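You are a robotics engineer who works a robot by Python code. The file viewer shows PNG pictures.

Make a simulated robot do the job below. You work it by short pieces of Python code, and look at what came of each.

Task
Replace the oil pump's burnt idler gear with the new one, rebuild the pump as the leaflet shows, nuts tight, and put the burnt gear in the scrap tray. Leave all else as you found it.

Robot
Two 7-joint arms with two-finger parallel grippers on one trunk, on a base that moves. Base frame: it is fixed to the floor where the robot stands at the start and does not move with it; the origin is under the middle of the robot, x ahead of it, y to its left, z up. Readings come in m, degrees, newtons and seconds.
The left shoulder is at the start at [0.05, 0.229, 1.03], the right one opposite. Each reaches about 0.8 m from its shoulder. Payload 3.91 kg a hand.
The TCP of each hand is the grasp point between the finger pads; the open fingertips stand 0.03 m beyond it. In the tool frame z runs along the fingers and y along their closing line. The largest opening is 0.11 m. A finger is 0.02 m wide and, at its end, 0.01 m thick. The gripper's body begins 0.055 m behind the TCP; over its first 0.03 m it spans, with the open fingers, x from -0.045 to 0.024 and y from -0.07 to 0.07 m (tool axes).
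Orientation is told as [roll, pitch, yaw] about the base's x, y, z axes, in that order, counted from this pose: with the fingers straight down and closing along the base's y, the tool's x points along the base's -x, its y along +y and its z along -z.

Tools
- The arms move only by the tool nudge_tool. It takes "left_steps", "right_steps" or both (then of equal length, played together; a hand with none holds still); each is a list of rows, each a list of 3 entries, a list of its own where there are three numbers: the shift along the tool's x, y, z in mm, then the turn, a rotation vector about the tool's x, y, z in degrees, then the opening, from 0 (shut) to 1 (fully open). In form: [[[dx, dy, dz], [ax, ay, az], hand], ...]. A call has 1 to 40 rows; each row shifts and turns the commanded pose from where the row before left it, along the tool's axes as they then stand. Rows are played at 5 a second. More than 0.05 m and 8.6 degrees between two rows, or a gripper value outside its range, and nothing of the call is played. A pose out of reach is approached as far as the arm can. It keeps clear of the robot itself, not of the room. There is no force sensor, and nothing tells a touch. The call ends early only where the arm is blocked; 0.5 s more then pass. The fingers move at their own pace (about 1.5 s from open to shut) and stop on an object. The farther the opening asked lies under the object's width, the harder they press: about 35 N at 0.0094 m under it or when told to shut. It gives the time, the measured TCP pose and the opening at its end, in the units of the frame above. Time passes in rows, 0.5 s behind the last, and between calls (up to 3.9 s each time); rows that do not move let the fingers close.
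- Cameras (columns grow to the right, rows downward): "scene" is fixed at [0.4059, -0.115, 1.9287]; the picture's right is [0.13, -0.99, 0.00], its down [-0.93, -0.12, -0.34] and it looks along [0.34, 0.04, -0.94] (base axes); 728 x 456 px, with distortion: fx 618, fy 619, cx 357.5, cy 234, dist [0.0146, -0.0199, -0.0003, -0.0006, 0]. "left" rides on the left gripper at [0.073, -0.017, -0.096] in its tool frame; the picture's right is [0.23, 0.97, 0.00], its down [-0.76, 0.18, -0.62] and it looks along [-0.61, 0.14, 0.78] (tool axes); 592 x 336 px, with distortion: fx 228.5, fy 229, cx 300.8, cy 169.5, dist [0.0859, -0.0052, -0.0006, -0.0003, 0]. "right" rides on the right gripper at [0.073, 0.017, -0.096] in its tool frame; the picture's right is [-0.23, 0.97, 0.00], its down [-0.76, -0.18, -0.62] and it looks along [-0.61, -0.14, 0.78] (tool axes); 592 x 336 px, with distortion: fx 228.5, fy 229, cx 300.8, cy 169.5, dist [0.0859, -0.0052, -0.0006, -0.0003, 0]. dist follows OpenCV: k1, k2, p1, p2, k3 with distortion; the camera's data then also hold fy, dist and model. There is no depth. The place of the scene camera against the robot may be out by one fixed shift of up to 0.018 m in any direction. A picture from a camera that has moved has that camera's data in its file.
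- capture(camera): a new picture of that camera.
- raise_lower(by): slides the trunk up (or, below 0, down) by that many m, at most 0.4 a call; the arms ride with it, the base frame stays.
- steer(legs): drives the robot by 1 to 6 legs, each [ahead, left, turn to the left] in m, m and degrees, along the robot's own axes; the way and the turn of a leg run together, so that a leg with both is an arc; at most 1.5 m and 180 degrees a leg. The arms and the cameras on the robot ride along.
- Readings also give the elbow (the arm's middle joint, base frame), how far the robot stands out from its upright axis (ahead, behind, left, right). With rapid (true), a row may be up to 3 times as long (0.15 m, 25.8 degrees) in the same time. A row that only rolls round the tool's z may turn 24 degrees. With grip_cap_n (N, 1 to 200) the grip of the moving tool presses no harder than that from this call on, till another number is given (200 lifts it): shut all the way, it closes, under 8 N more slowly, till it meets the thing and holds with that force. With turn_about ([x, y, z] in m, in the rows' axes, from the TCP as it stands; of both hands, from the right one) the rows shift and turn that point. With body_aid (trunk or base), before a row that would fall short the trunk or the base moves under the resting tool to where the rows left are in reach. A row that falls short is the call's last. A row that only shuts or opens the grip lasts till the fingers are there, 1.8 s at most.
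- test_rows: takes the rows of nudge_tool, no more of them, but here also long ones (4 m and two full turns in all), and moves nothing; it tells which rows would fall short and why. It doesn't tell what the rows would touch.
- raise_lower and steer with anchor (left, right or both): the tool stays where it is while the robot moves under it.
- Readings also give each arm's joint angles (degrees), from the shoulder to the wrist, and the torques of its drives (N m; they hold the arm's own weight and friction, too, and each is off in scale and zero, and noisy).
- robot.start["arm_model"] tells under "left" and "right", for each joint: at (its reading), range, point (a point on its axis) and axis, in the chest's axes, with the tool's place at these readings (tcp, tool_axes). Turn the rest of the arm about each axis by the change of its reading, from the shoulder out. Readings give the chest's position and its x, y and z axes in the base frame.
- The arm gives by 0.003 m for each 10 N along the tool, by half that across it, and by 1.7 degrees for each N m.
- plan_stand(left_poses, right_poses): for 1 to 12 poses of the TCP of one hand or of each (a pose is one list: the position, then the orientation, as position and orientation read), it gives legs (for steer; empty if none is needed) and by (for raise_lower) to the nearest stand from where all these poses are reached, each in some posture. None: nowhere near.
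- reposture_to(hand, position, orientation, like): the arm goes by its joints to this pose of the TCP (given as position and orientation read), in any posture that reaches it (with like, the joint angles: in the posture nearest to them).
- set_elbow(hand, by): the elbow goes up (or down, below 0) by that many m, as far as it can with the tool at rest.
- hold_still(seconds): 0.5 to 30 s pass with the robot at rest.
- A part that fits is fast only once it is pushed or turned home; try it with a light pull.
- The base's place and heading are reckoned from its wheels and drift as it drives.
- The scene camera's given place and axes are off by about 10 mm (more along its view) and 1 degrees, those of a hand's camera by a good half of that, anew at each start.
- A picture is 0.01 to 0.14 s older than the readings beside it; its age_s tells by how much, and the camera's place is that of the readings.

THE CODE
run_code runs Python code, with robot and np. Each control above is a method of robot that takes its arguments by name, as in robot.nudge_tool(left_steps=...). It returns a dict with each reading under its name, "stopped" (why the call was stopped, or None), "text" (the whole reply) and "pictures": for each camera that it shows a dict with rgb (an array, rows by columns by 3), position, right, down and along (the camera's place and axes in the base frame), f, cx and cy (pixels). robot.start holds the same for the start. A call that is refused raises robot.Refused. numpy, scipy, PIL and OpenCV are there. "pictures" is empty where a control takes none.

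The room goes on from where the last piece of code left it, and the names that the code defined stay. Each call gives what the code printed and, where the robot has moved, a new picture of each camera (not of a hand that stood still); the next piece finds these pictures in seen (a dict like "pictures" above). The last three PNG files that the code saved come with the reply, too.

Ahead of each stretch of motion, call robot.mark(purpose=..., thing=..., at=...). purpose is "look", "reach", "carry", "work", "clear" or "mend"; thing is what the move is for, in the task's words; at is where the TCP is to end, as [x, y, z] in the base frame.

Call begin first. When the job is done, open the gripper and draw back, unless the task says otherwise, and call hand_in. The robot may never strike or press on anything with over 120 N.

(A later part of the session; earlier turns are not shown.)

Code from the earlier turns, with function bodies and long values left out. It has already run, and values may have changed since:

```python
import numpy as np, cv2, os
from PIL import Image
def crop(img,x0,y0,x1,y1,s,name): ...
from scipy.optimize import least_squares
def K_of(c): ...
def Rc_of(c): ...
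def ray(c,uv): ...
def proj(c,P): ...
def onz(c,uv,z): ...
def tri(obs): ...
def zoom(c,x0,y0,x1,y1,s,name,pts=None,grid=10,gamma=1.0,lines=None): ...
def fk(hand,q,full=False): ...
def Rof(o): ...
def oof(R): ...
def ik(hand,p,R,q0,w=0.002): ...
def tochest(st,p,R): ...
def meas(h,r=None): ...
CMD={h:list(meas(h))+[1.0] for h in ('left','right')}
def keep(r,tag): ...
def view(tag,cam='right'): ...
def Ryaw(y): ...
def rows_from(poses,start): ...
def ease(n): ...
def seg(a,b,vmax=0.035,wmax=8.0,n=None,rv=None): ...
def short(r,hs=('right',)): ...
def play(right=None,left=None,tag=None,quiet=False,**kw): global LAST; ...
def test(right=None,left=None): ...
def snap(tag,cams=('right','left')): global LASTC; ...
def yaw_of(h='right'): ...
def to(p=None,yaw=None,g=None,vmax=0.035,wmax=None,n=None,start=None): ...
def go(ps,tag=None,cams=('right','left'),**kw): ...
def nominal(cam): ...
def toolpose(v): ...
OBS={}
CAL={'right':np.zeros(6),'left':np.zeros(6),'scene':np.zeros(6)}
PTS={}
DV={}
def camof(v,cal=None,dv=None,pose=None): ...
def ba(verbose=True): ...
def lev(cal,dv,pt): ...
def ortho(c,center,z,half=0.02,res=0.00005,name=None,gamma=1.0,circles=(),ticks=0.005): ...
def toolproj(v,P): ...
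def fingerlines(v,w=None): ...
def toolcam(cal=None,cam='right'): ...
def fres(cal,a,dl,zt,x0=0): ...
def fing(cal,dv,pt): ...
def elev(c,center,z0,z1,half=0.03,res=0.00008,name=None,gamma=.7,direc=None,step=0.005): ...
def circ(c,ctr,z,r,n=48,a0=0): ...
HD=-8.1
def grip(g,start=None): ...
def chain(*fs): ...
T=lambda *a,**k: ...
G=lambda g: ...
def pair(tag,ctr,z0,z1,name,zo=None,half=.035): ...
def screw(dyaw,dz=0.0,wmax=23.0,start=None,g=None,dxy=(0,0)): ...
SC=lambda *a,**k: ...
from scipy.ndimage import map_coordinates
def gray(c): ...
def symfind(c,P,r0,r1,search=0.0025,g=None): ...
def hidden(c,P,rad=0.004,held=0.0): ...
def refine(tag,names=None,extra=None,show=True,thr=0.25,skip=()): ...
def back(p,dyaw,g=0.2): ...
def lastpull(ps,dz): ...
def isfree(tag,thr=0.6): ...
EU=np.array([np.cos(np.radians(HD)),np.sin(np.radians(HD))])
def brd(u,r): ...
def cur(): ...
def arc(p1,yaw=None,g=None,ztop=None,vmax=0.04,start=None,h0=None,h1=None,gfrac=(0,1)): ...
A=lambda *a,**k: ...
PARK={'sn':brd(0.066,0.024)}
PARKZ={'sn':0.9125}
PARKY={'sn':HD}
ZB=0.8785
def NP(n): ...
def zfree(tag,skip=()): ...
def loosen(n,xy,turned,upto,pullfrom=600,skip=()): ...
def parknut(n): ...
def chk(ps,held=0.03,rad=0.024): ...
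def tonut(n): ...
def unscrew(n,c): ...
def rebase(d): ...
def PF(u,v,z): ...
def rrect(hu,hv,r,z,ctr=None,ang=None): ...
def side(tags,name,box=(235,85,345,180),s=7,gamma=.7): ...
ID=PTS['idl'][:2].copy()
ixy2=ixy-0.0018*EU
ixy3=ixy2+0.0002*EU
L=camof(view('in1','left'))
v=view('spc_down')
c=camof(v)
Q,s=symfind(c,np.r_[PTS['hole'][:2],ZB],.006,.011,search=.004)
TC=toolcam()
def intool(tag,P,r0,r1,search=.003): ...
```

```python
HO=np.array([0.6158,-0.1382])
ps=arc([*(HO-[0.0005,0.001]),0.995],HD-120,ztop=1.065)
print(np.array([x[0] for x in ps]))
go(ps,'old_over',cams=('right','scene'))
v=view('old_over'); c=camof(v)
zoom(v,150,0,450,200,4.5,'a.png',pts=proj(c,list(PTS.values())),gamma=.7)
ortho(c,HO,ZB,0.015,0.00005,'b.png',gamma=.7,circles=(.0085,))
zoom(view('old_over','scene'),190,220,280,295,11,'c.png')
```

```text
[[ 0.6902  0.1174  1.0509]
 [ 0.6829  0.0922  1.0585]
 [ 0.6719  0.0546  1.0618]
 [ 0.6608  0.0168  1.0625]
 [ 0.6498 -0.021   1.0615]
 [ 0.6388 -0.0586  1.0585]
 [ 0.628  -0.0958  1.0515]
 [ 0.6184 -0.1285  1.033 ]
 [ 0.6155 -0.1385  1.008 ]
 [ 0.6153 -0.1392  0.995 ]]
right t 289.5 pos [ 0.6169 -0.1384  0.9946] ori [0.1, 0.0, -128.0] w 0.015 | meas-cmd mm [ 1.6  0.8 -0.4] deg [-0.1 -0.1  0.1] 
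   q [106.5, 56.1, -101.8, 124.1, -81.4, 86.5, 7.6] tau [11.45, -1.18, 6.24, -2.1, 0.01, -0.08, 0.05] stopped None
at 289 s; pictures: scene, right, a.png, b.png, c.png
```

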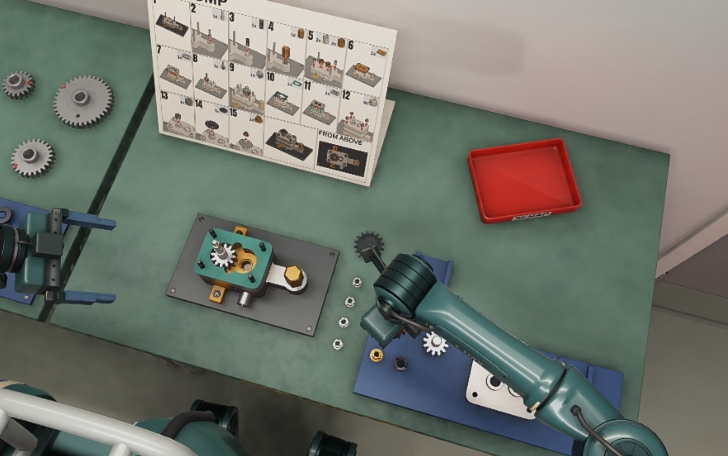

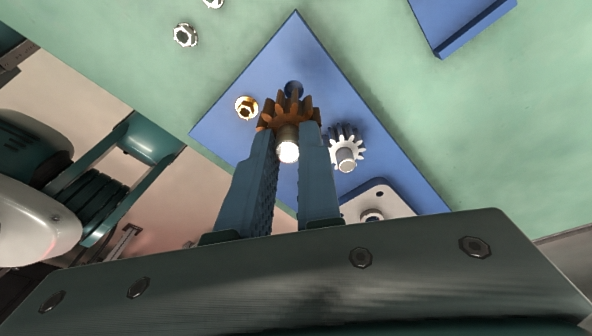

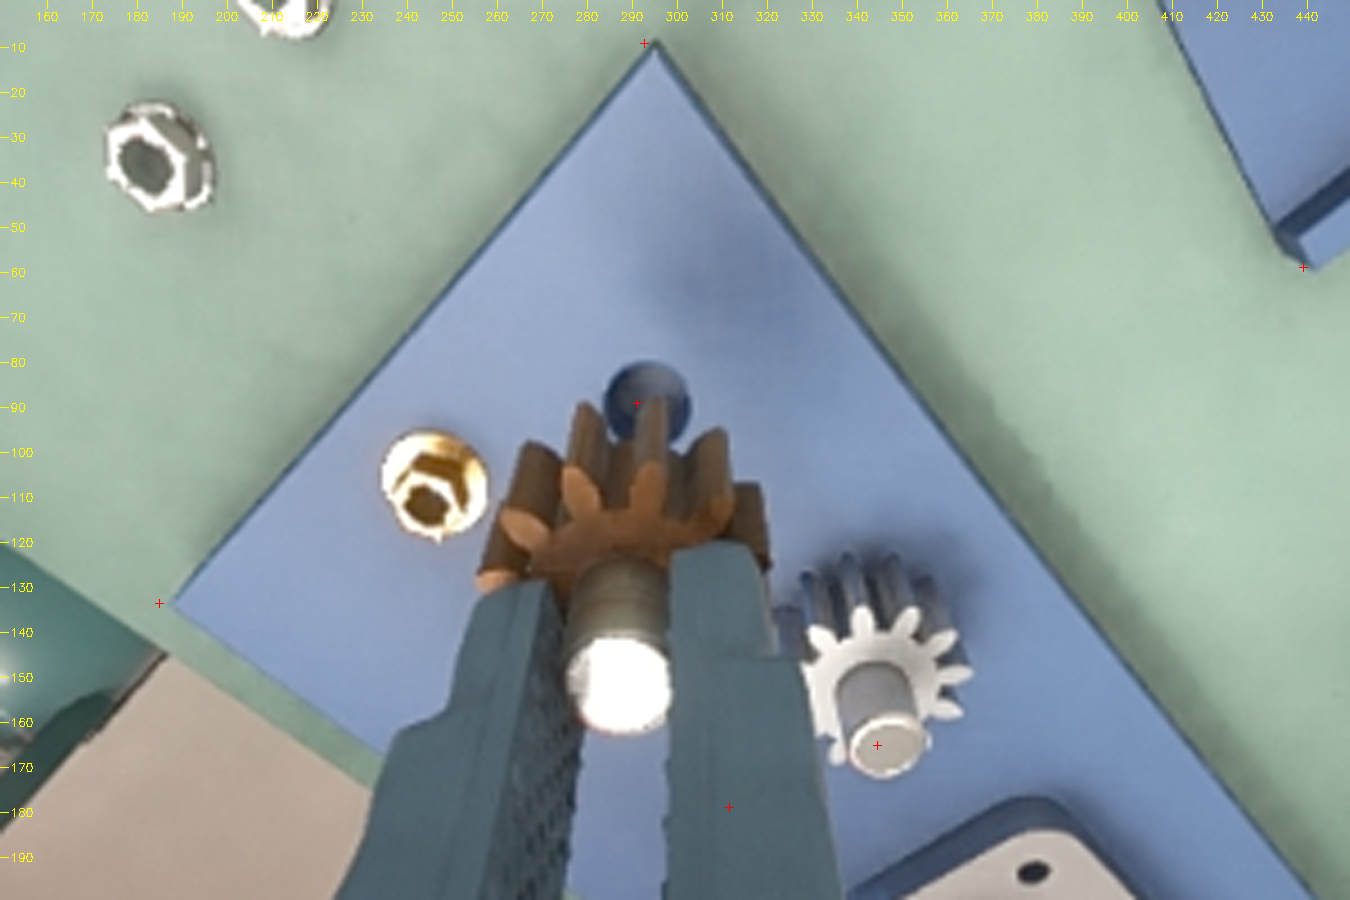

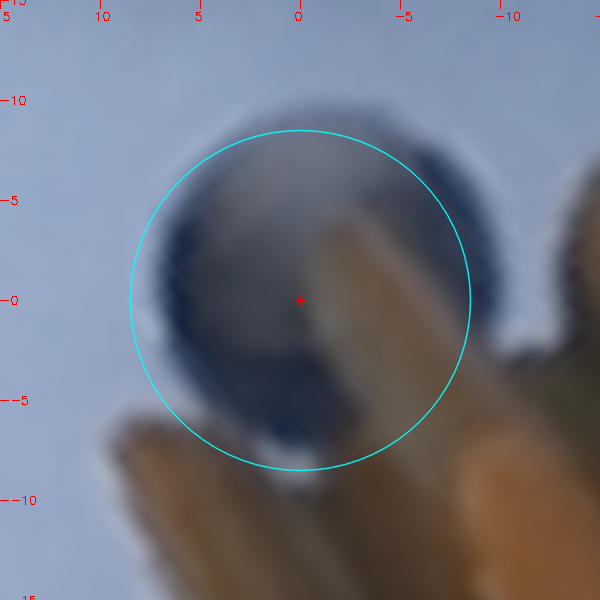

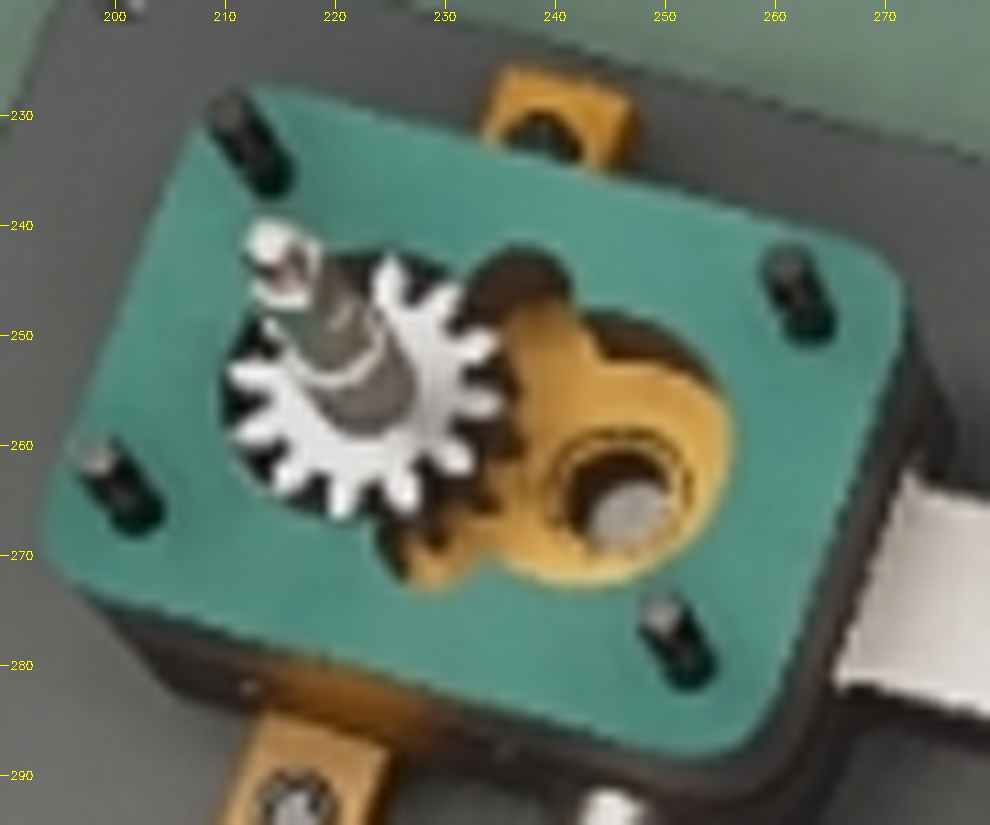

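```python
OBS[('old_over','right')]={'bFL':(295,9.2),'bNL':(187.2,134),'hole':(293.4,89.1),'gtop':(347,164.9),'U2n':(441,59.4)}
OBS[('spc_down','right')]={'bNL':(121.7,42.6),'hole':(364.7,77.6),'U2n':(545.7,140.7)}
OBS[('idl_over','right')]={n:tuple(u) for n,u in view('idl_over')['obs'].items()}
PT0={k:v.copy() for k,v in PTS.items()}
ba(False)
for k in PTS: print(k,PTS[k],((PTS[k]-PT0[k])*1000).round(1))
print(CAL['right']*1000)
c=camof(view('old_over')); print(c['TP'],oof(c['TR']),DV[('old_over','right')]*1000, {n:(proj(c,PTS[n])[0]-u).round(1) for n,u in OBS[('old_over','right')].items()})
print('hole by ray',onz(c,(293.4,89.1),ZB))
```

```text
FL [0.7297 0.1812 0.956 ] [-0.  -0.1 -0.2]
FR [0.7174 0.0945 0.956 ] [ 0.  -0.1 -0.2]
NL [0.6744 0.1889 0.956 ] [-0.2 -0.2 -0.2]
NR [0.6622 0.1023 0.9559] [-0.1 -0.2 -0.1]
cFL [0.7897 0.2388 0.869 ] [ 0.1  0.  -0.4]
cFR [ 0.7519 -0.0273  0.869 ] [ 0.2 -0.5 -0.4]
cNL [0.633  0.2612 0.869 ] [-0.3 -0.  -0.4]
cNR [ 0.5953 -0.005   0.8689] [-0.2 -0.5 -0.4]
cap [0.6811 0.0381 0.9365] [ 0.  -0.3 -0.3]
idl [0.6934 0.1239 0.9506] [-0.  -0.1 -0.2]
lug [0.6425 0.1686 0.8858] [-0.2 -0.1 -0.4]
sFL [0.7778 0.2295 0.8701] [ 0.1  0.  -0.4]
sFR [ 0.7434 -0.0154  0.8702] [ 0.2 -0.5 -0.4]
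sNL [0.6418 0.2492 0.8701] [-0.3  0.1 -0.4]
sNR [0.6073 0.0043 0.87  ] [-0.1 -0.5 -0.4]
spr [0.6985 0.1596 0.9956] [-0.   0.1 -0.5]
U1f [ 0.7585 -0.2281  0.8732] [ 0.7 -1.5 -1.1]
U1n [ 0.7101 -0.2217  0.8706] [ 0.4 -1.5 -1.1]
U2f [ 0.7677 -0.1618  0.8737] [ 0.7 -1.2 -1.2]
U2n [ 0.7079 -0.2167  0.8768] [-10.7 -63.2   3.7]
bFL [ 0.6608 -0.1052  0.8779] [-0.1 -0.6 -0.4]
bFR [ 0.6024 -0.5205  0.8775] [ 0.1 -3.1 -1. ]
bNL [ 0.513  -0.0843  0.878 ] [-0.5 -0.9 -0.5]
gtop [ 0.6062 -0.2078  0.9213] [ 0.2 -1.1 -0.9]
hole [ 0.6162 -0.1383  0.8788] [ 0.1 -0.8 -0.5]
[-5.4078  5.589   7.3137  4.8682  4.0637 -6.1554]
[ 0.6161 -0.1381  0.9942] [  -0.0726    0.0285 -128.0002] [-0.971   0.6262 -0.6534  1.6432  2.3377 -0.4209] {'bFL': array([ 0.3, -0. ]), 'bNL': array([-0.1, -0.1]), 'hole': array([0. , 0.2]), 'gtop': array([0.1, 0.4]), 'U2n': array([-0.7, -0.4])}
hole by ray [ 0.6162 -0.1382  0.8785]
at 289 s; pictures: none, as the robot has not moved
```

```python
for t in ('old_over','spc_down'): OBS[(t,'right')]['U1n']=OBS[(t,'right')].pop('U2n')
PTS.update({k:v.copy() for k,v in PT0.items()})
ba(False)
for k in ('FL','FR','NL','NR','spr','idl','hole','gtop','bFL','bNL','sFR','sNL','U1n'): print(k,PTS[k],((PTS[k]-PT0[k])*1000).round(1))
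c=camof(view('old_over')); print(c['TP'])
hxy=CMD['right'][0][:2]+(PTS['hole'][:2]-c['TP'][:2])
go(chain(T([*hxy,0.956],vmax=.016),T([*hxy,0.946],vmax=.003)),'old_in',cams=('right',))
zoom(view('old_in'),150,0,450,200,4,'a.png',pts=proj(camof(view('old_in')),list(PTS.values())),gamma=.7)
```

```text
FL [0.7297 0.1812 0.9559] [-0.  -0.1 -0.2]
FR [0.7174 0.0945 0.9559] [ 0.  -0.1 -0.3]
NL [0.6744 0.1889 0.956 ] [-0.2 -0.2 -0.3]
NR [0.6622 0.1023 0.9558] [-0.1 -0.2 -0.2]
spr [0.6985 0.1596 0.9956] [-0.1  0.1 -0.6]
idl [0.6934 0.1239 0.9505] [-0.1 -0.1 -0.3]
hole [ 0.6161 -0.1385  0.8785] [-0.  -1.  -0.8]
gtop [ 0.6063 -0.2079  0.9215] [ 0.3 -1.2 -0.7]
bFL [ 0.661  -0.1051  0.8778] [ 0.1 -0.5 -0.5]
bNL [ 0.5133 -0.0843  0.878 ] [-0.3 -0.8 -0.5]
sFR [ 0.7434 -0.0153  0.8701] [ 0.3 -0.4 -0.4]
sNL [0.6418 0.2493 0.87  ] [-0.3  0.1 -0.5]
U1n [ 0.7094 -0.2202  0.8733] [-0.2 -0.   1.5]
[ 0.6162 -0.1379  0.9951]
right t 291.5 pos [ 0.616  -0.1385  0.948 ] ori [0.0, 0.0, -128.0] w 0.015 | meas-cmd mm [0.8 1.3 2. ] deg [0.  0.  0.1] 
   q [100.5, 56.0, -104.8, 124.5, -88.6, 81.7, 8.5] tau [11.72, -0.98, 6.32, -0.34, 0.0, -0.03, 0.1] stopped None
at 292 s; pictures: scene, right, a.png
```

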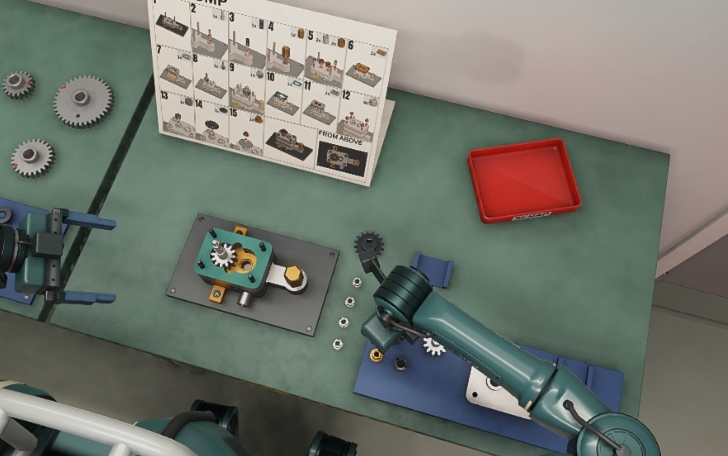

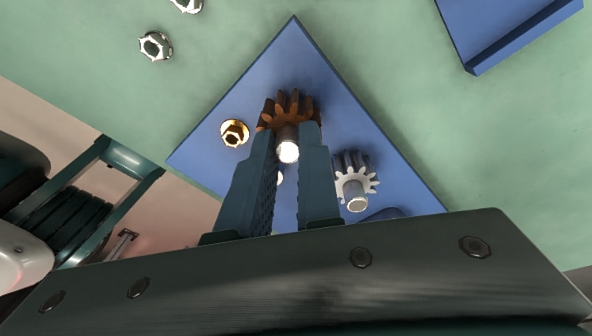

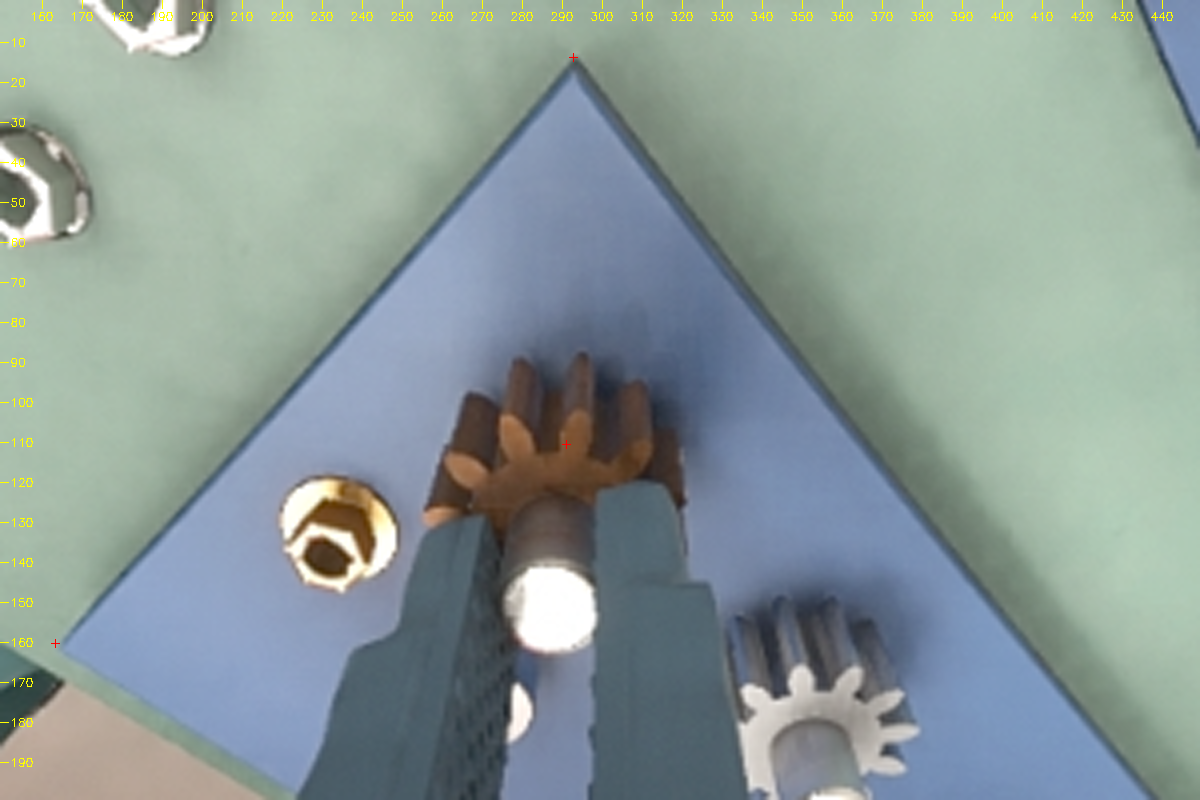

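```python
go(chain(T([*hxy,0.9365],vmax=.005),G(0.26)),'old_down',cams=('right',))
PARK['old']=hxy.copy(); PARKZ['old']=0.9365; PARKY['old']=HD-120
GP=PTS['gtop'][:2].copy()
cu=refine('idl_up',names=['sFR','sNL'],extra={'FR':(339.5,102.6),'spr':(245.2,84.3)})
def gearphase(c,ctr,z,a0=0,a1=360,r0=.0165,r1=.0195,sign=1,fitctr=False):
    g=gray(c); th=np.radians(np.arange(a0,a1,1.0)); rr=np.linspace(r0,r1,5)
    P=np.stack([ctr[0]+rr[:,None]*np.cos(th),ctr[1]+rr[:,None]*np.sin(th),z+0*rr[:,None]*th],-1).reshape(-1,3)
    uv=proj(c,P); a=map_coordinates(g,[uv[:,1],uv[:,0]],order=1).reshape(5,-1).mean(0)*sign
    out=[]
    for s in range(0,len(th)-29,30):
        h=(a[s:s+30]*np.exp(12j*th[s:s+30])).sum(); out.append((int(a0+s+15),round(np.degrees(np.angle(h))/12,1),int(abs(h)/15)))
    return out
print('drive',gearphase(cu,PTS['spr'],0.9297))
c=camof(view('old_over')); print('new',gearphase(c,GP,0.9020))
Image.fromarray(np.hstack([ortho(cu,PTS['spr'],0.9297,.026,.00008,gamma=1.0,circles=(.021,)),ortho(c,GP,0.902,.026,.00008,gamma=1.0,circles=(.021,))])).save('a.png')
```

```text
right t 292.4 pos [ 0.6158 -0.1405  0.9385] ori [0.0, 0.0, -128.0] w 0.029 | meas-cmd mm [ 0.6 -0.7  2. ] deg [0.  0.  0.1] 
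   q [99.4, 56.1, -105.4, 124.5, -90.0, 80.8, 8.5] tau [10.75, -0.64, 5.62, 0.22, 0.02, -0.03, 0.11] stopped None
idl_up TCP [0.6939 0.1236 1.0424] [   0.13   -0.02 -127.99] dv [0.7 0.8 0.5] sd [0.26 0.2  0.53] {'sFR': [0.9, 0.4], 'sNL': [0.0, 0.0], 'FR': [-0.2, -0.3], 'spr': [-0.0, -0.0]}
drive [(15, np.float64(1.2), 95), (45, np.float64(1.4), 117), (75, np.float64(0.9), 114), (105, np.float64(0.6), 112), (135, np.float64(0.2), 115), (165, np.float64(-0.4), 29), (195, np.float64(-2.9), 15), (225, np.float64(0.0), 98), (255, np.float64(-2.0), 52), (285, np.float64(-0.4), 96), (315, np.float64(0.5), 111), (345, np.float64(-0.1), 96)]
new [(15, np.float64(-7.4), 74), (45, np.float64(-6.5), 107), (75, np.float64(-6.8), 114), (105, np.float64(-4.2), 9), (135, np.float64(2.1), 0), (165, np.float64(-3.9), 6), (195, np.float64(-9.4), 65), (225, np.float64(2.9), 12), (255, np.float64(5.7), 1), (285, np.float64(-9.8), 52), (315, np.float64(-10.0), 52), (345, np.float64(-8.2), 72)]
at 292 s; pictures: scene, right, a.png
```

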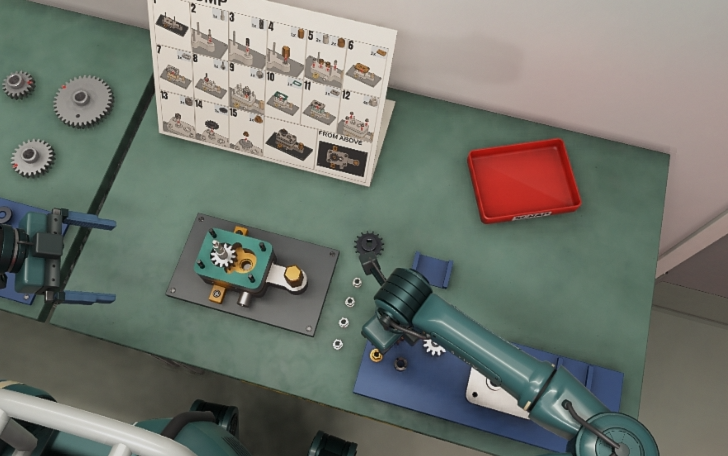

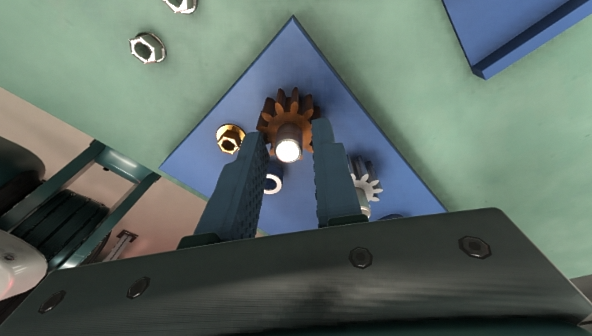

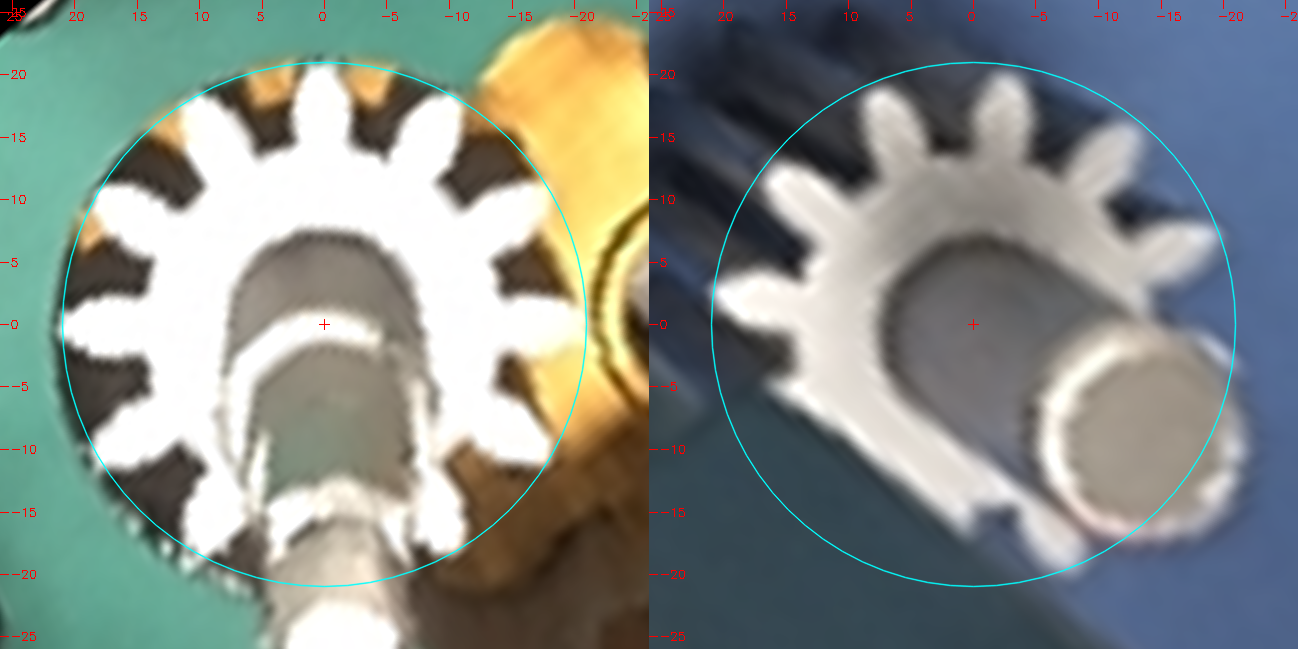

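```python
robot.mark(purpose="reach",thing="new idler gear",at=[*GP,0.936])
ps=chain(T([*hxy,0.958],vmax=.016),A([*(GP-[0.0008,0.001]),0.960],-134.6,g=0.26,ztop=0.975))
print(np.array([x[0] for x in ps]))
go(ps,'new_over',cams=('right',))
v=view('new_over'); c=camof(v)
print(gearphase(c,GP,0.902))
ortho(c,GP,0.902,.026,.00006,'a.png',circles=(.021,))
zoom(v,100,0,450,200,4,'b.png',pts=proj(c,list(PTS.values())),gamma=.7)
```

```text
[[ 0.6152 -0.1398  0.9472]
 [ 0.6152 -0.1398  0.958 ]
 [ 0.6143 -0.146   0.9698]
 [ 0.6104 -0.1737  0.974 ]
 [ 0.6065 -0.2016  0.9709]
 [ 0.6055 -0.2089  0.96  ]]
right t 294.0 pos [ 0.6073 -0.2103  0.9619] ori [0.1, 0.1, -134.4] w 0.029 | meas-cmd mm [ 1.8 -1.4  1.9] deg [ 0.  -0.1  0.2] 
   q [102.6, 68.8, -104.4, 123.9, -88.0, 85.2, 1.7] tau [9.44, -1.92, 5.42, -0.03, 0.0, 0.04, 0.07] stopped None
[(15, np.float64(-9.2), 69), (45, np.float64(-7.6), 82), (75, np.float64(-5.5), 82), (105, np.float64(-4.3), 86), (135, np.float64(-2.5), 79), (165, np.float64(-3.4), 60), (195, np.float64(-9.7), 28), (225, np.float64(9.1), 23), (255, np.float64(-12.0), 77), (285, np.float64(13.7), 44), (315, np.float64(-13.9), 102), (345, np.float64(-12.6), 94)]
at 294 s; pictures: scene, right, a.png, b.png
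```

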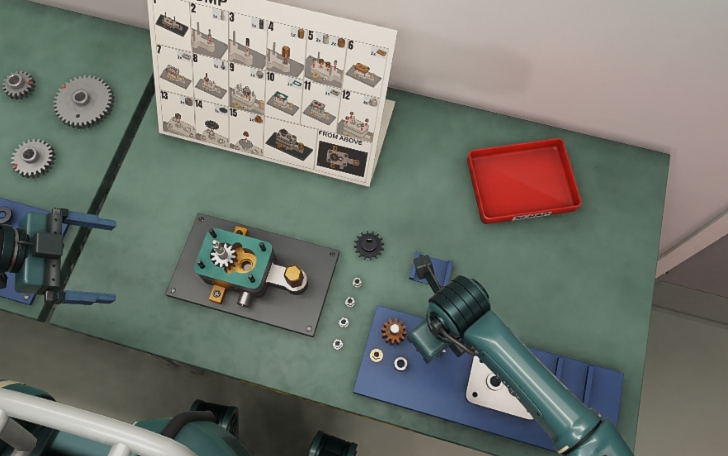

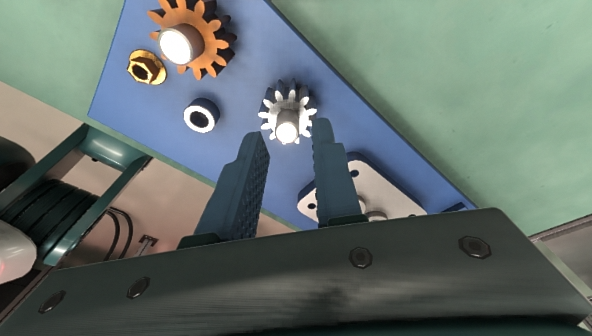

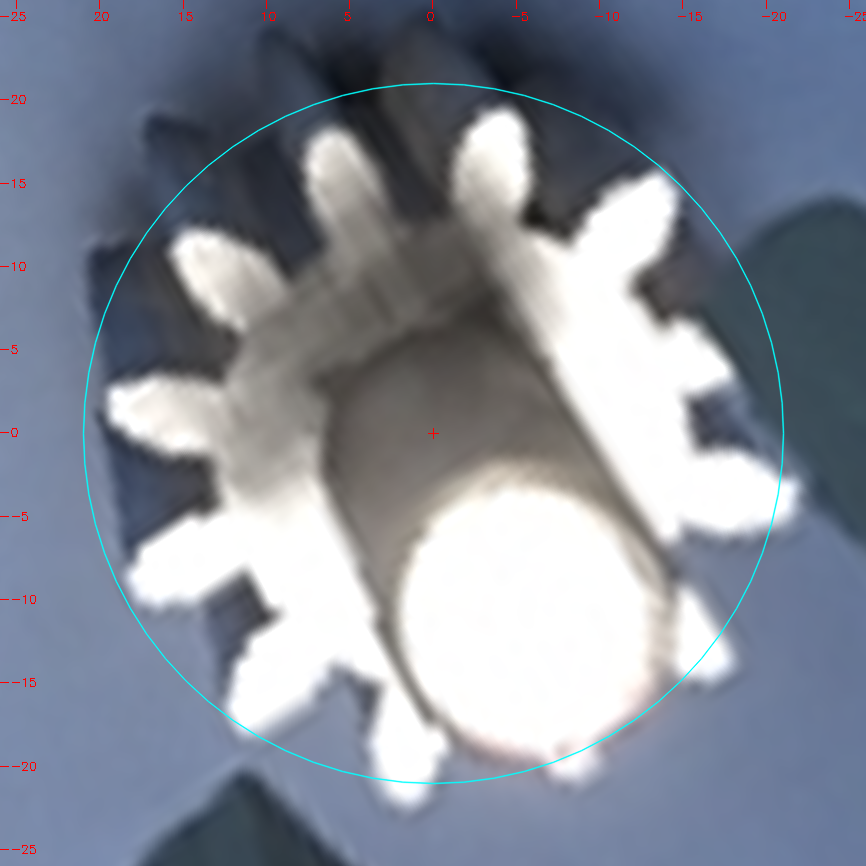

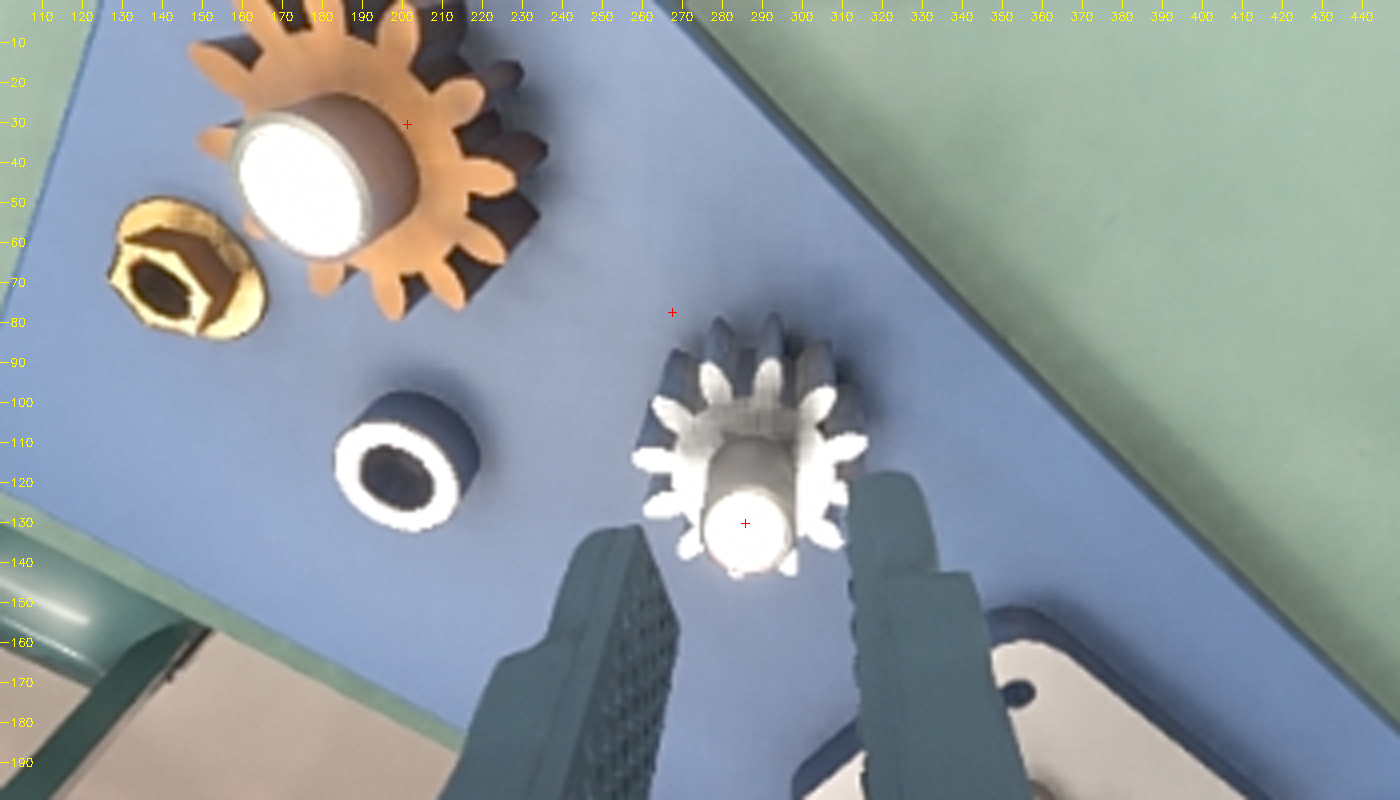

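```python
d=GP+[-.00122,-.00122]-c['TP'][:2]; print(d,c['TP'])
gxy=CMD['right'][0][:2]+d
go(chain(T([*gxy,0.9345],g=0.23,vmax=.012),G(0)),'new_grip',cams=('right',))
robot.mark(purpose="carry",thing="new idler gear",at=[*ID,0.965])
ps=chain(T([*gxy,0.956],vmax=.008),A([*ixy3,1.018],-128.1,ztop=1.085))
print(np.array([x[0] for x in ps]))
def tv(tag):
    c=dict(TC); c['rgb']=view(tag)['rgb']; return c
Image.fromarray(np.hstack([cv2.resize(view(t)['rgb'][75:175,245:335],None,fx=8,fy=8,interpolation=cv2.INTER_CUBIC) for t in ('old_in','new_grip')])).save('a.png')
```

```text
[-0.0018  0.0013] [ 0.6069 -0.2104  0.9615]
right t 295.5 pos [ 0.6051 -0.2069  0.9356] ori [0.5, 0.1, -134.4] w 0.0152 | meas-cmd mm [1.4 0.8 1.1] deg [-0.3 -0.4  0.2] 
   q [99.3, 68.5, -105.9, 124.5, -91.8, 82.0, 3.0] tau [9.24, -1.74, 5.13, 1.58, 0.5, -0.07, 0.08] stopped None
[[ 0.6037 -0.2077  0.9381]
 [ 0.6037 -0.2077  0.9452]
 [ 0.6037 -0.2077  0.9524]
 [ 0.6037 -0.2077  0.956 ]
 [ 0.6037 -0.2075  0.9682]
 [ 0.6044 -0.2051  0.994 ]
 [ 0.6077 -0.1928  1.0285]
 [ 0.6146 -0.1666  1.0532]
 [ 0.6235 -0.1335  1.0668]
 [ 0.6328 -0.0984  1.0741]
 [ 0.6423 -0.0628  1.0778]
 [ 0.6518 -0.0271  1.0792]
 [ 0.6614  0.0087  1.0786]
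 [ 0.6709  0.0443  1.0758]
 [ 0.6803  0.0795  1.0692]
 [ 0.6887  0.1112  1.0529]
 [ 0.6917  0.1222  1.0302]
 [ 0.6919  0.1231  1.018 ]]
at 296 s; pictures: scene, right, a.png
```

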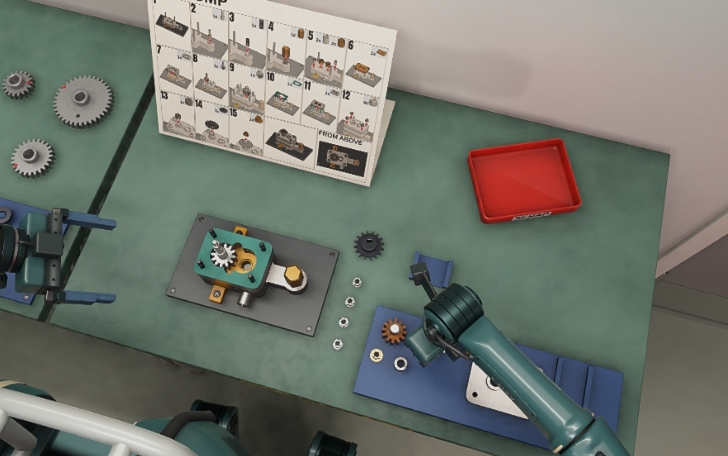

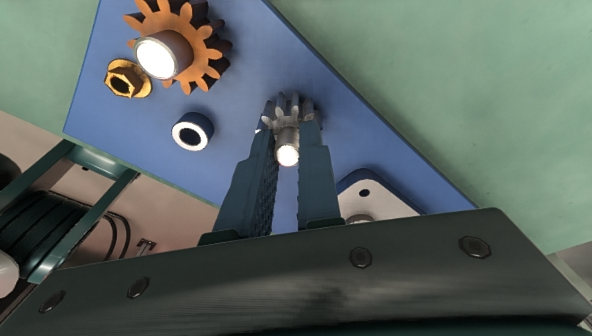

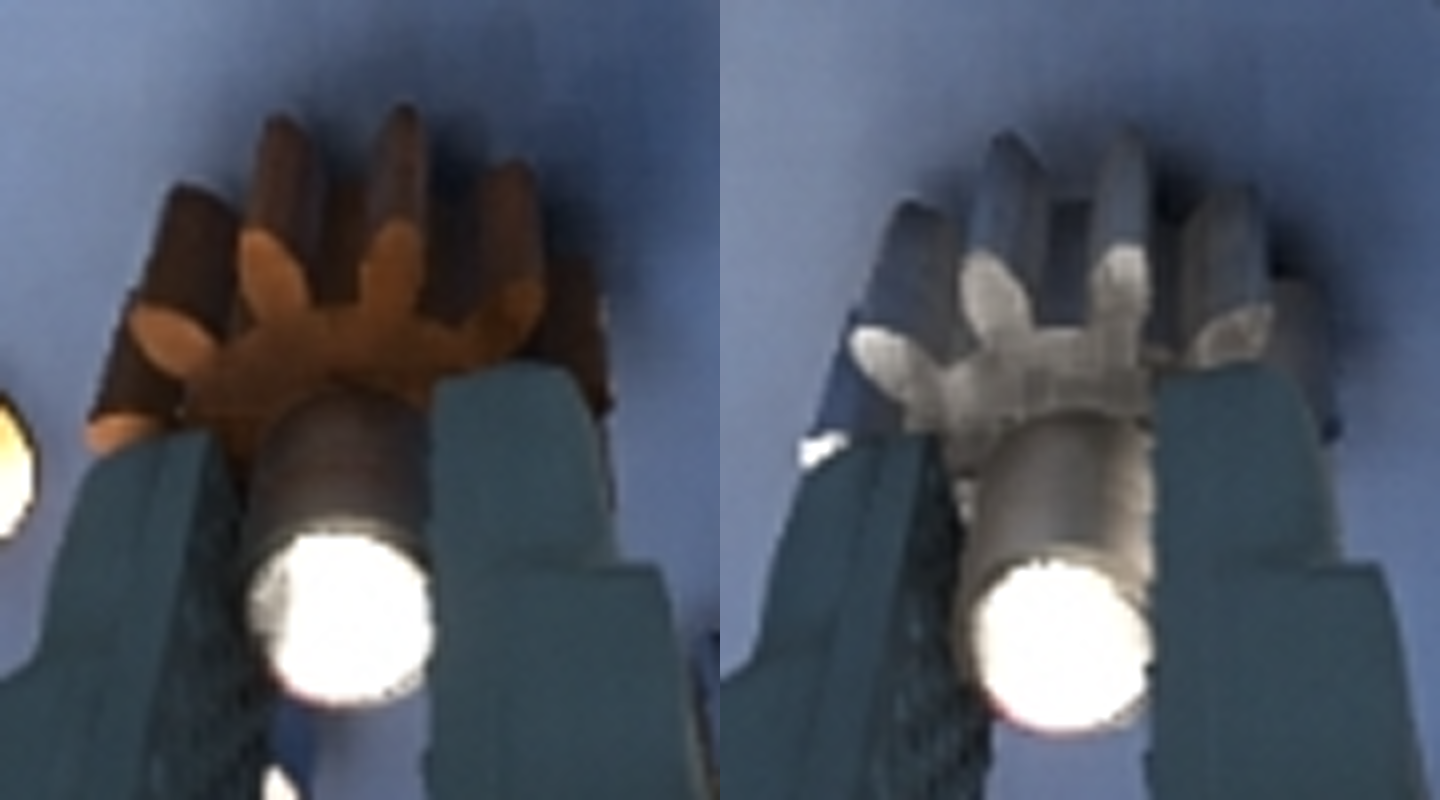

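```python
nxy=ixy3+[0.0012+0.0004,0.0016]
ps=chain(T([*gxy,0.956],vmax=.008),A([*nxy,1.018],-128.1,ztop=1.085),T([*nxy,0.998],vmax=.009))
go(ps,'new_hov')
v=view('new_hov'); c=camof(v)
L=camof(view('in1','left')); L['rgb']=view('new_hov','left')['rgb']
elev(L,ID,0.92,1.0,0.04,res=.0001,name='a.png')
zoom(v,200,10,380,200,6,'b.png',gamma=.7,pts=proj(c,list(PTS.values())))
```

```text
right t 300.2 pos [0.6952 0.125  0.9984] ori [0.2, -0.1, -128.0] w 0.0153 | meas-cmd mm [1.7 0.3 0.4] deg [-0.2 -0.1  0.1] 
   q [104.4, 3.5, -99.5, 87.4, -75.3, 82.5, 22.5] tau [15.95, 2.35, 6.91, -2.21, -0.01, -0.07, 0.11] stopped None
at 300 s; pictures: scene, right, a.png, b.png
```

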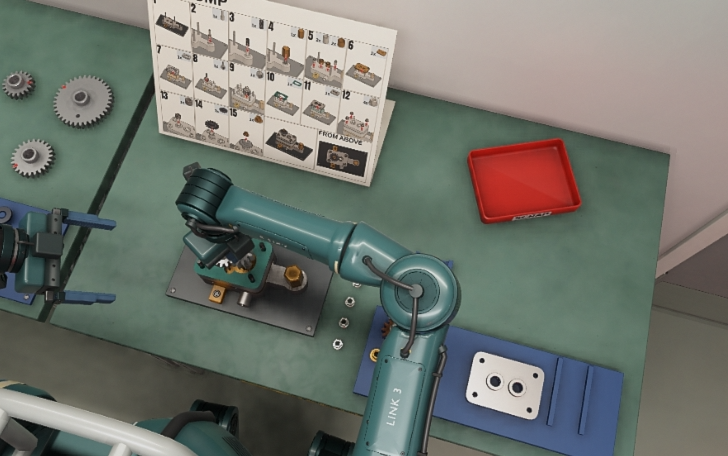

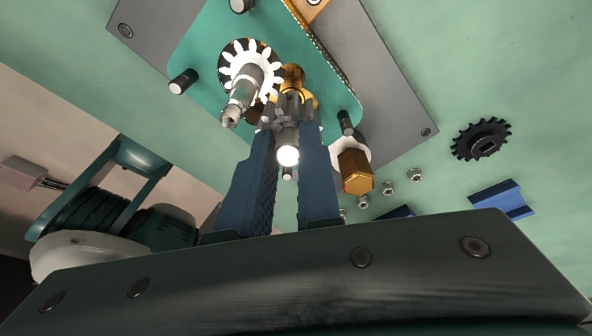

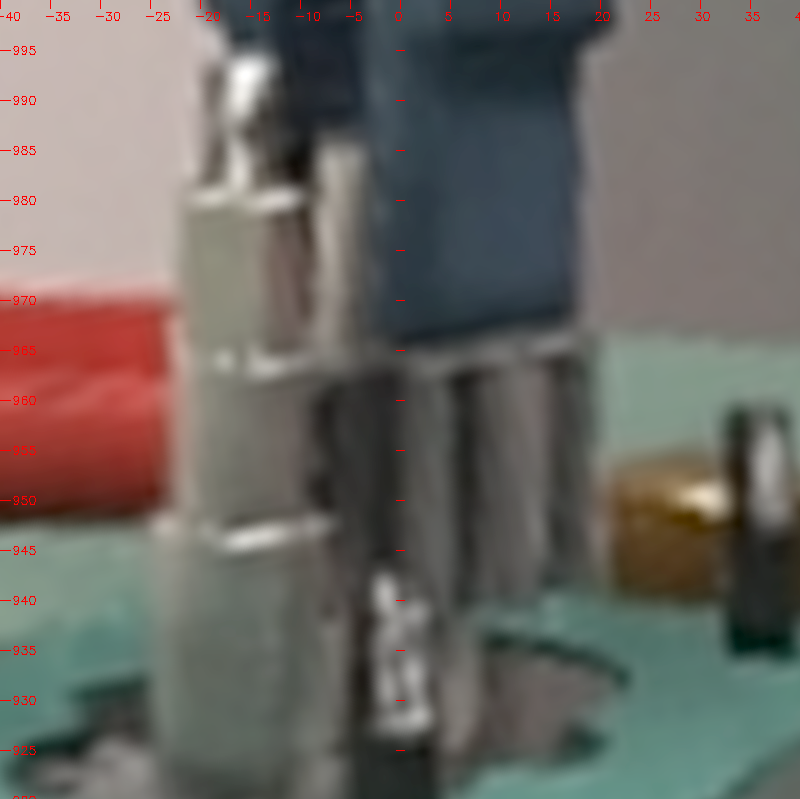

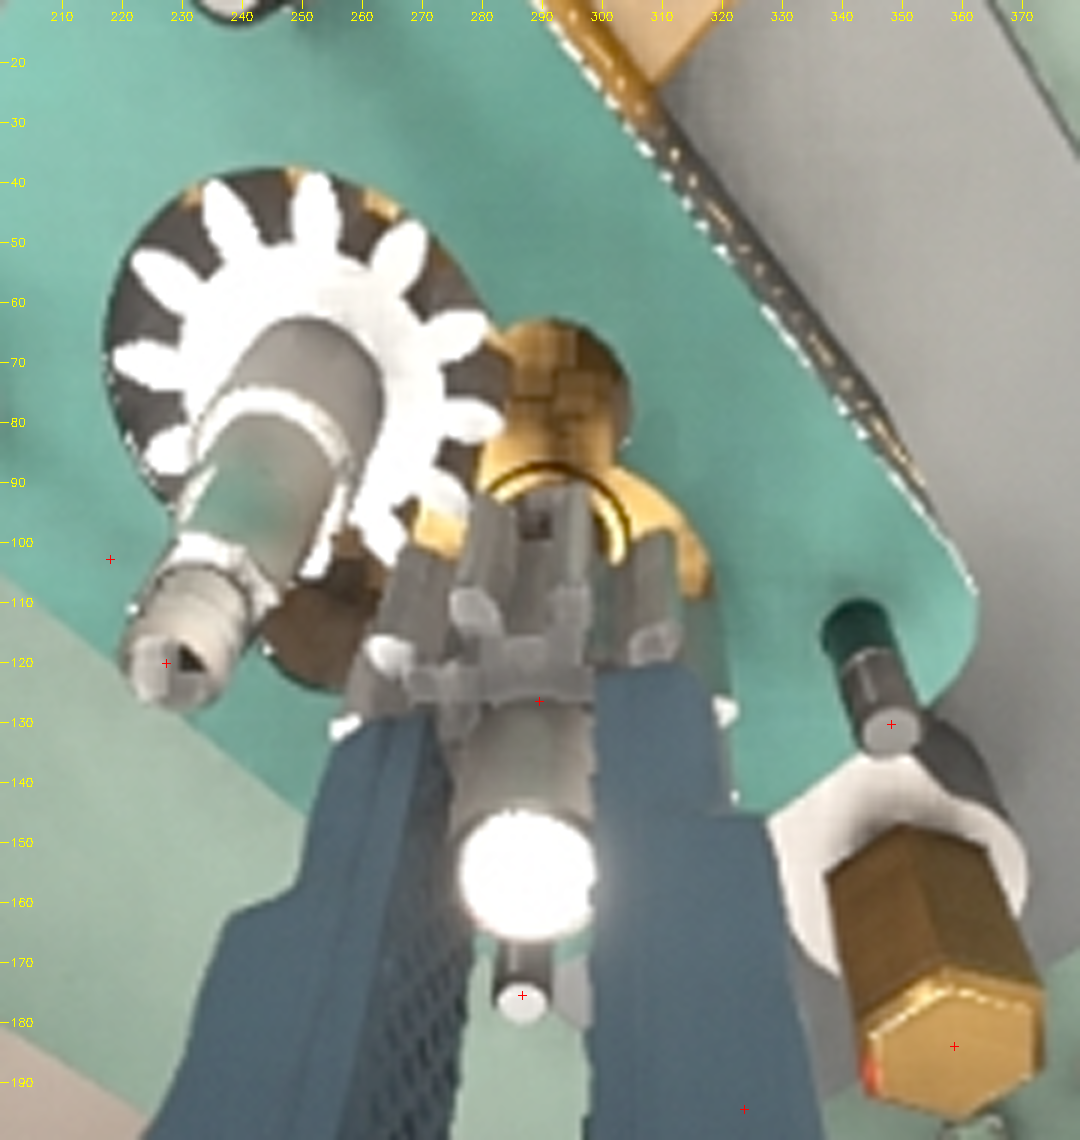

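```python
ch=refine('new_hov',names=['sFR','sNL'],extra={'FR':(348,131.2),'NR':(286.6,176.6),'spr':(228.2,121.3)})
c15=refine('idl_15',names=['sFR','sNL'])
def orthof(c,ctr,z,half,res,img):
    n=int(2*half/res); a=(np.arange(n)-(n-1)/2)*res
    X=ctr[0]-a[:,None]+0*a[None,:]; Y=ctr[1]-a[None,:]+0*a[:,None]
    uv=proj(c,np.c_[X.ravel(),Y.ravel(),np.full(n*n,z)]).astype(np.float32)
    return cv2.remap(img.astype(np.float32),uv[:,0].reshape(n,n),uv[:,1].reshape(n,n),cv2.INTER_CUBIC),X,Y
def green(c):
    a=c['rgb'].astype(np.float32); return (a[...,1]-a[...,0])/(a.sum(2)/3+20)
def edgecircle(c,img,ctr,z,r0,angs,span=.002,sign=1):
    """edge points on a circle; returns the points in the plane"""
    out=[]
    rr=np.linspace(r0-span,r0+span,41)
    for t in np.radians(angs):
        P=np.c_[ctr[0]+rr*np.cos(t),ctr[1]+rr*np.sin(t),np.full(len(rr),z)]
        uv=proj(c,P); a=map_coordinates(img,[uv[:,1],uv[:,0]],order=3)
        g=sign*np.gradient(a); i=np.argmax(g); w=np.clip(g-0.4*g[i],0,None); w[np.abs(np.arange(len(rr))-i)>8]=0
        r=(rr*w).sum()/w.sum(); out.append([ctr[0]+r*np.cos(t),ctr[1]+r*np.sin(t)])
    return np.array(out)
def gasketfit(c,show=True):
    g=green(c); S_=PTS['spr'][:2]; I_=PTS['idl'][:2]; M=(S_+I_)/2
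    sets=[(S_,.0215,np.arange(-15,140,4)),(I_,.0215,np.arange(-35,12,4)),(M+.0185*EU,.0085,np.arange(-85,50,8))]
    pts=[edgecircle(c,g,ct,.9312,r,an) for ct,r,an in sets]
    def f(x):
        return np.concatenate([np.linalg.norm(p-ct-x[:2],axis=1)-rr for p,(ct,r,an),rr in zip(pts,sets,(x[2],x[2],x[3]))])*1000
    r=least_squares(f,[0,0,.0215,.0085],x_scale=1e-3,loss='soft_l1',f_scale=.15)
    if show: print(c['tag'],'gasket offset',(r.x*1000).round(2),'rms',r.fun.std().round(2),'TCP',c['TP'],'TCP-pocket',((c['TP'][:2]-I_-r.x[:2])*1000).round(2))
    return r.x
for t in ('idl_over','idl_grip','idl_3','idl_15','idl_up','new_hov'):
    if t in('idl_grip','idl_3'): refine(t,names=['sFR','sNL'],show=False)
    gasketfit(camof(view(t)))
ims=[]
for t,zs in (('old_in',(.0355,.0595)),('new_grip',(.0335,.0575))):
    ims.append(np.hstack([ortho(tv(t),[0,0],z,.026,.00008,gamma=.6,circles=(.0207,))[:,::-1][:340] for z in zs]))
Image.fromarray(np.vstack(ims)).save('a.png')
```

```text
new_hov TCP [0.6948 0.1248 0.9989] [   0.19   -0.1  -127.96] dv [0.5 0.6 0.2] sd [0.2  0.14 0.3 ] {'sFR': [-0.4, 0.1], 'sNL': [-0.1, -0.2], 'FR': [0.3, 0.0], 'NR': [0.4, -0.4], 'spr': [-0.2, 0.2]}
idl_15 TCP [0.6924 0.124  0.9803] [  -0.      0.02 -128.07] dv [ 0.3  0.7 -0.5] sd [0.28 0.32 0.32] {'sFR': [-0.1, 0.1], 'sNL': [0.0, -0.1]}
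idl_over gasket offset [ 0.17 -0.04 20.89  8.14] rms 0.36 TCP [0.694  0.1257 1.0001] TCP-pocket [0.39 1.8 ]
idl_grip gasket offset [ 0.    0.21 20.97  8.44] rms 0.22 TCP [0.6934 0.1243 0.965 ] TCP-pocket [0.04 0.13]
idl_3 gasket offset [ 0.14  0.08 20.88  8.54] rms 0.26 TCP [0.6928 0.1238 0.9683] TCP-pocket [-0.76 -0.19]
idl_15 gasket offset [-0.47  0.07 21.03  8.36] rms 0.24 TCP [0.6924 0.124  0.9803] TCP-pocket [-0.51 -0.03]
idl_up gasket offset [ 0.52  0.06 20.94  8.66] rms 0.34 TCP [0.6939 0.1236 1.0424] TCP-pocket [-0.05 -0.41]
new_hov gasket offset [-0.11 -0.23 21.19  8.23] rms 0.3 TCP [0.6948 0.1248 0.9989] TCP-pocket [1.56 1.13]
at 300 s; pictures: a.png
```

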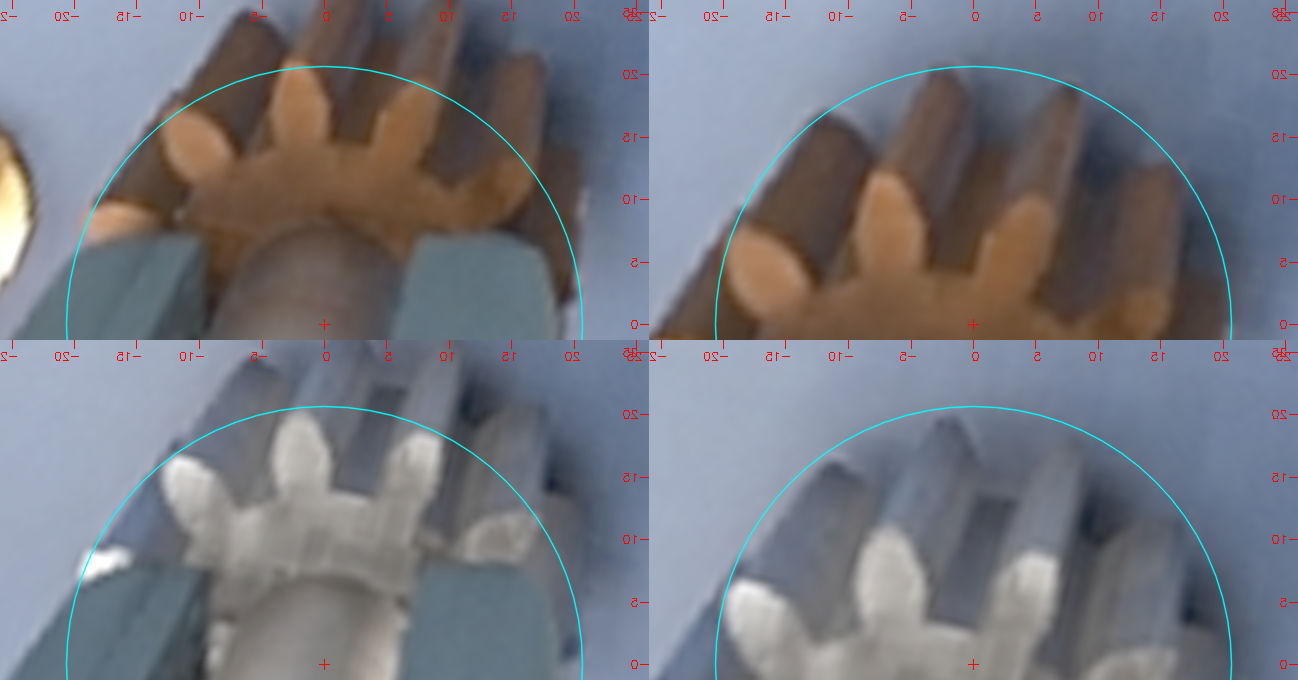

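```python
nxy=nxy+[-0.0014,-0.0004]
go(to([*nxy,0.9905],vmax=.004),'new_2')
c=refine('new_2',names=['sFR','sNL']); gasketfit(c)
Image.fromarray(np.hstack([ortho(c,ID,.9320,.026,.00007,gamma=.7,circles=(.021,)),ortho(camof(view('idl_15')),ID,.9320,.026,.00007,gamma=.7,circles=(.021,))])).save('a.png')
L['rgb']=view('new_2','left')['rgb']; elev(L,ID,0.92,0.98,0.04,res=.0001,name='b.png');
```

```text
right t 300.9 pos [0.6921 0.1242 0.9917] ori [0.2, -0.2, -128.0] w 0.0153 | meas-cmd mm [ 0.  -0.1  1.2] deg [-0.3 -0.   0.1] 
   q [103.7, 3.6, -100.1, 88.1, -76.0, 81.8, 23.1] tau [15.94, 2.07, 7.04, -2.18, 0.01, -0.06, 0.09] stopped None
new_2 TCP [0.6927 0.1244 0.9904] [   0.24   -0.17 -128.01] dv [ 0.6  0.7 -0.8] sd [0.3  0.33 0.35] {'sFR': [-0.1, 0.1], 'sNL': [0.1, -0.2]}
new_2 gasket offset [-0.19  0.1  21.04  8.25] rms 0.31 TCP [0.6927 0.1244 0.9904] TCP-pocket [-0.53  0.32]
at 301 s; pictures: scene, right, a.png, b.png
```

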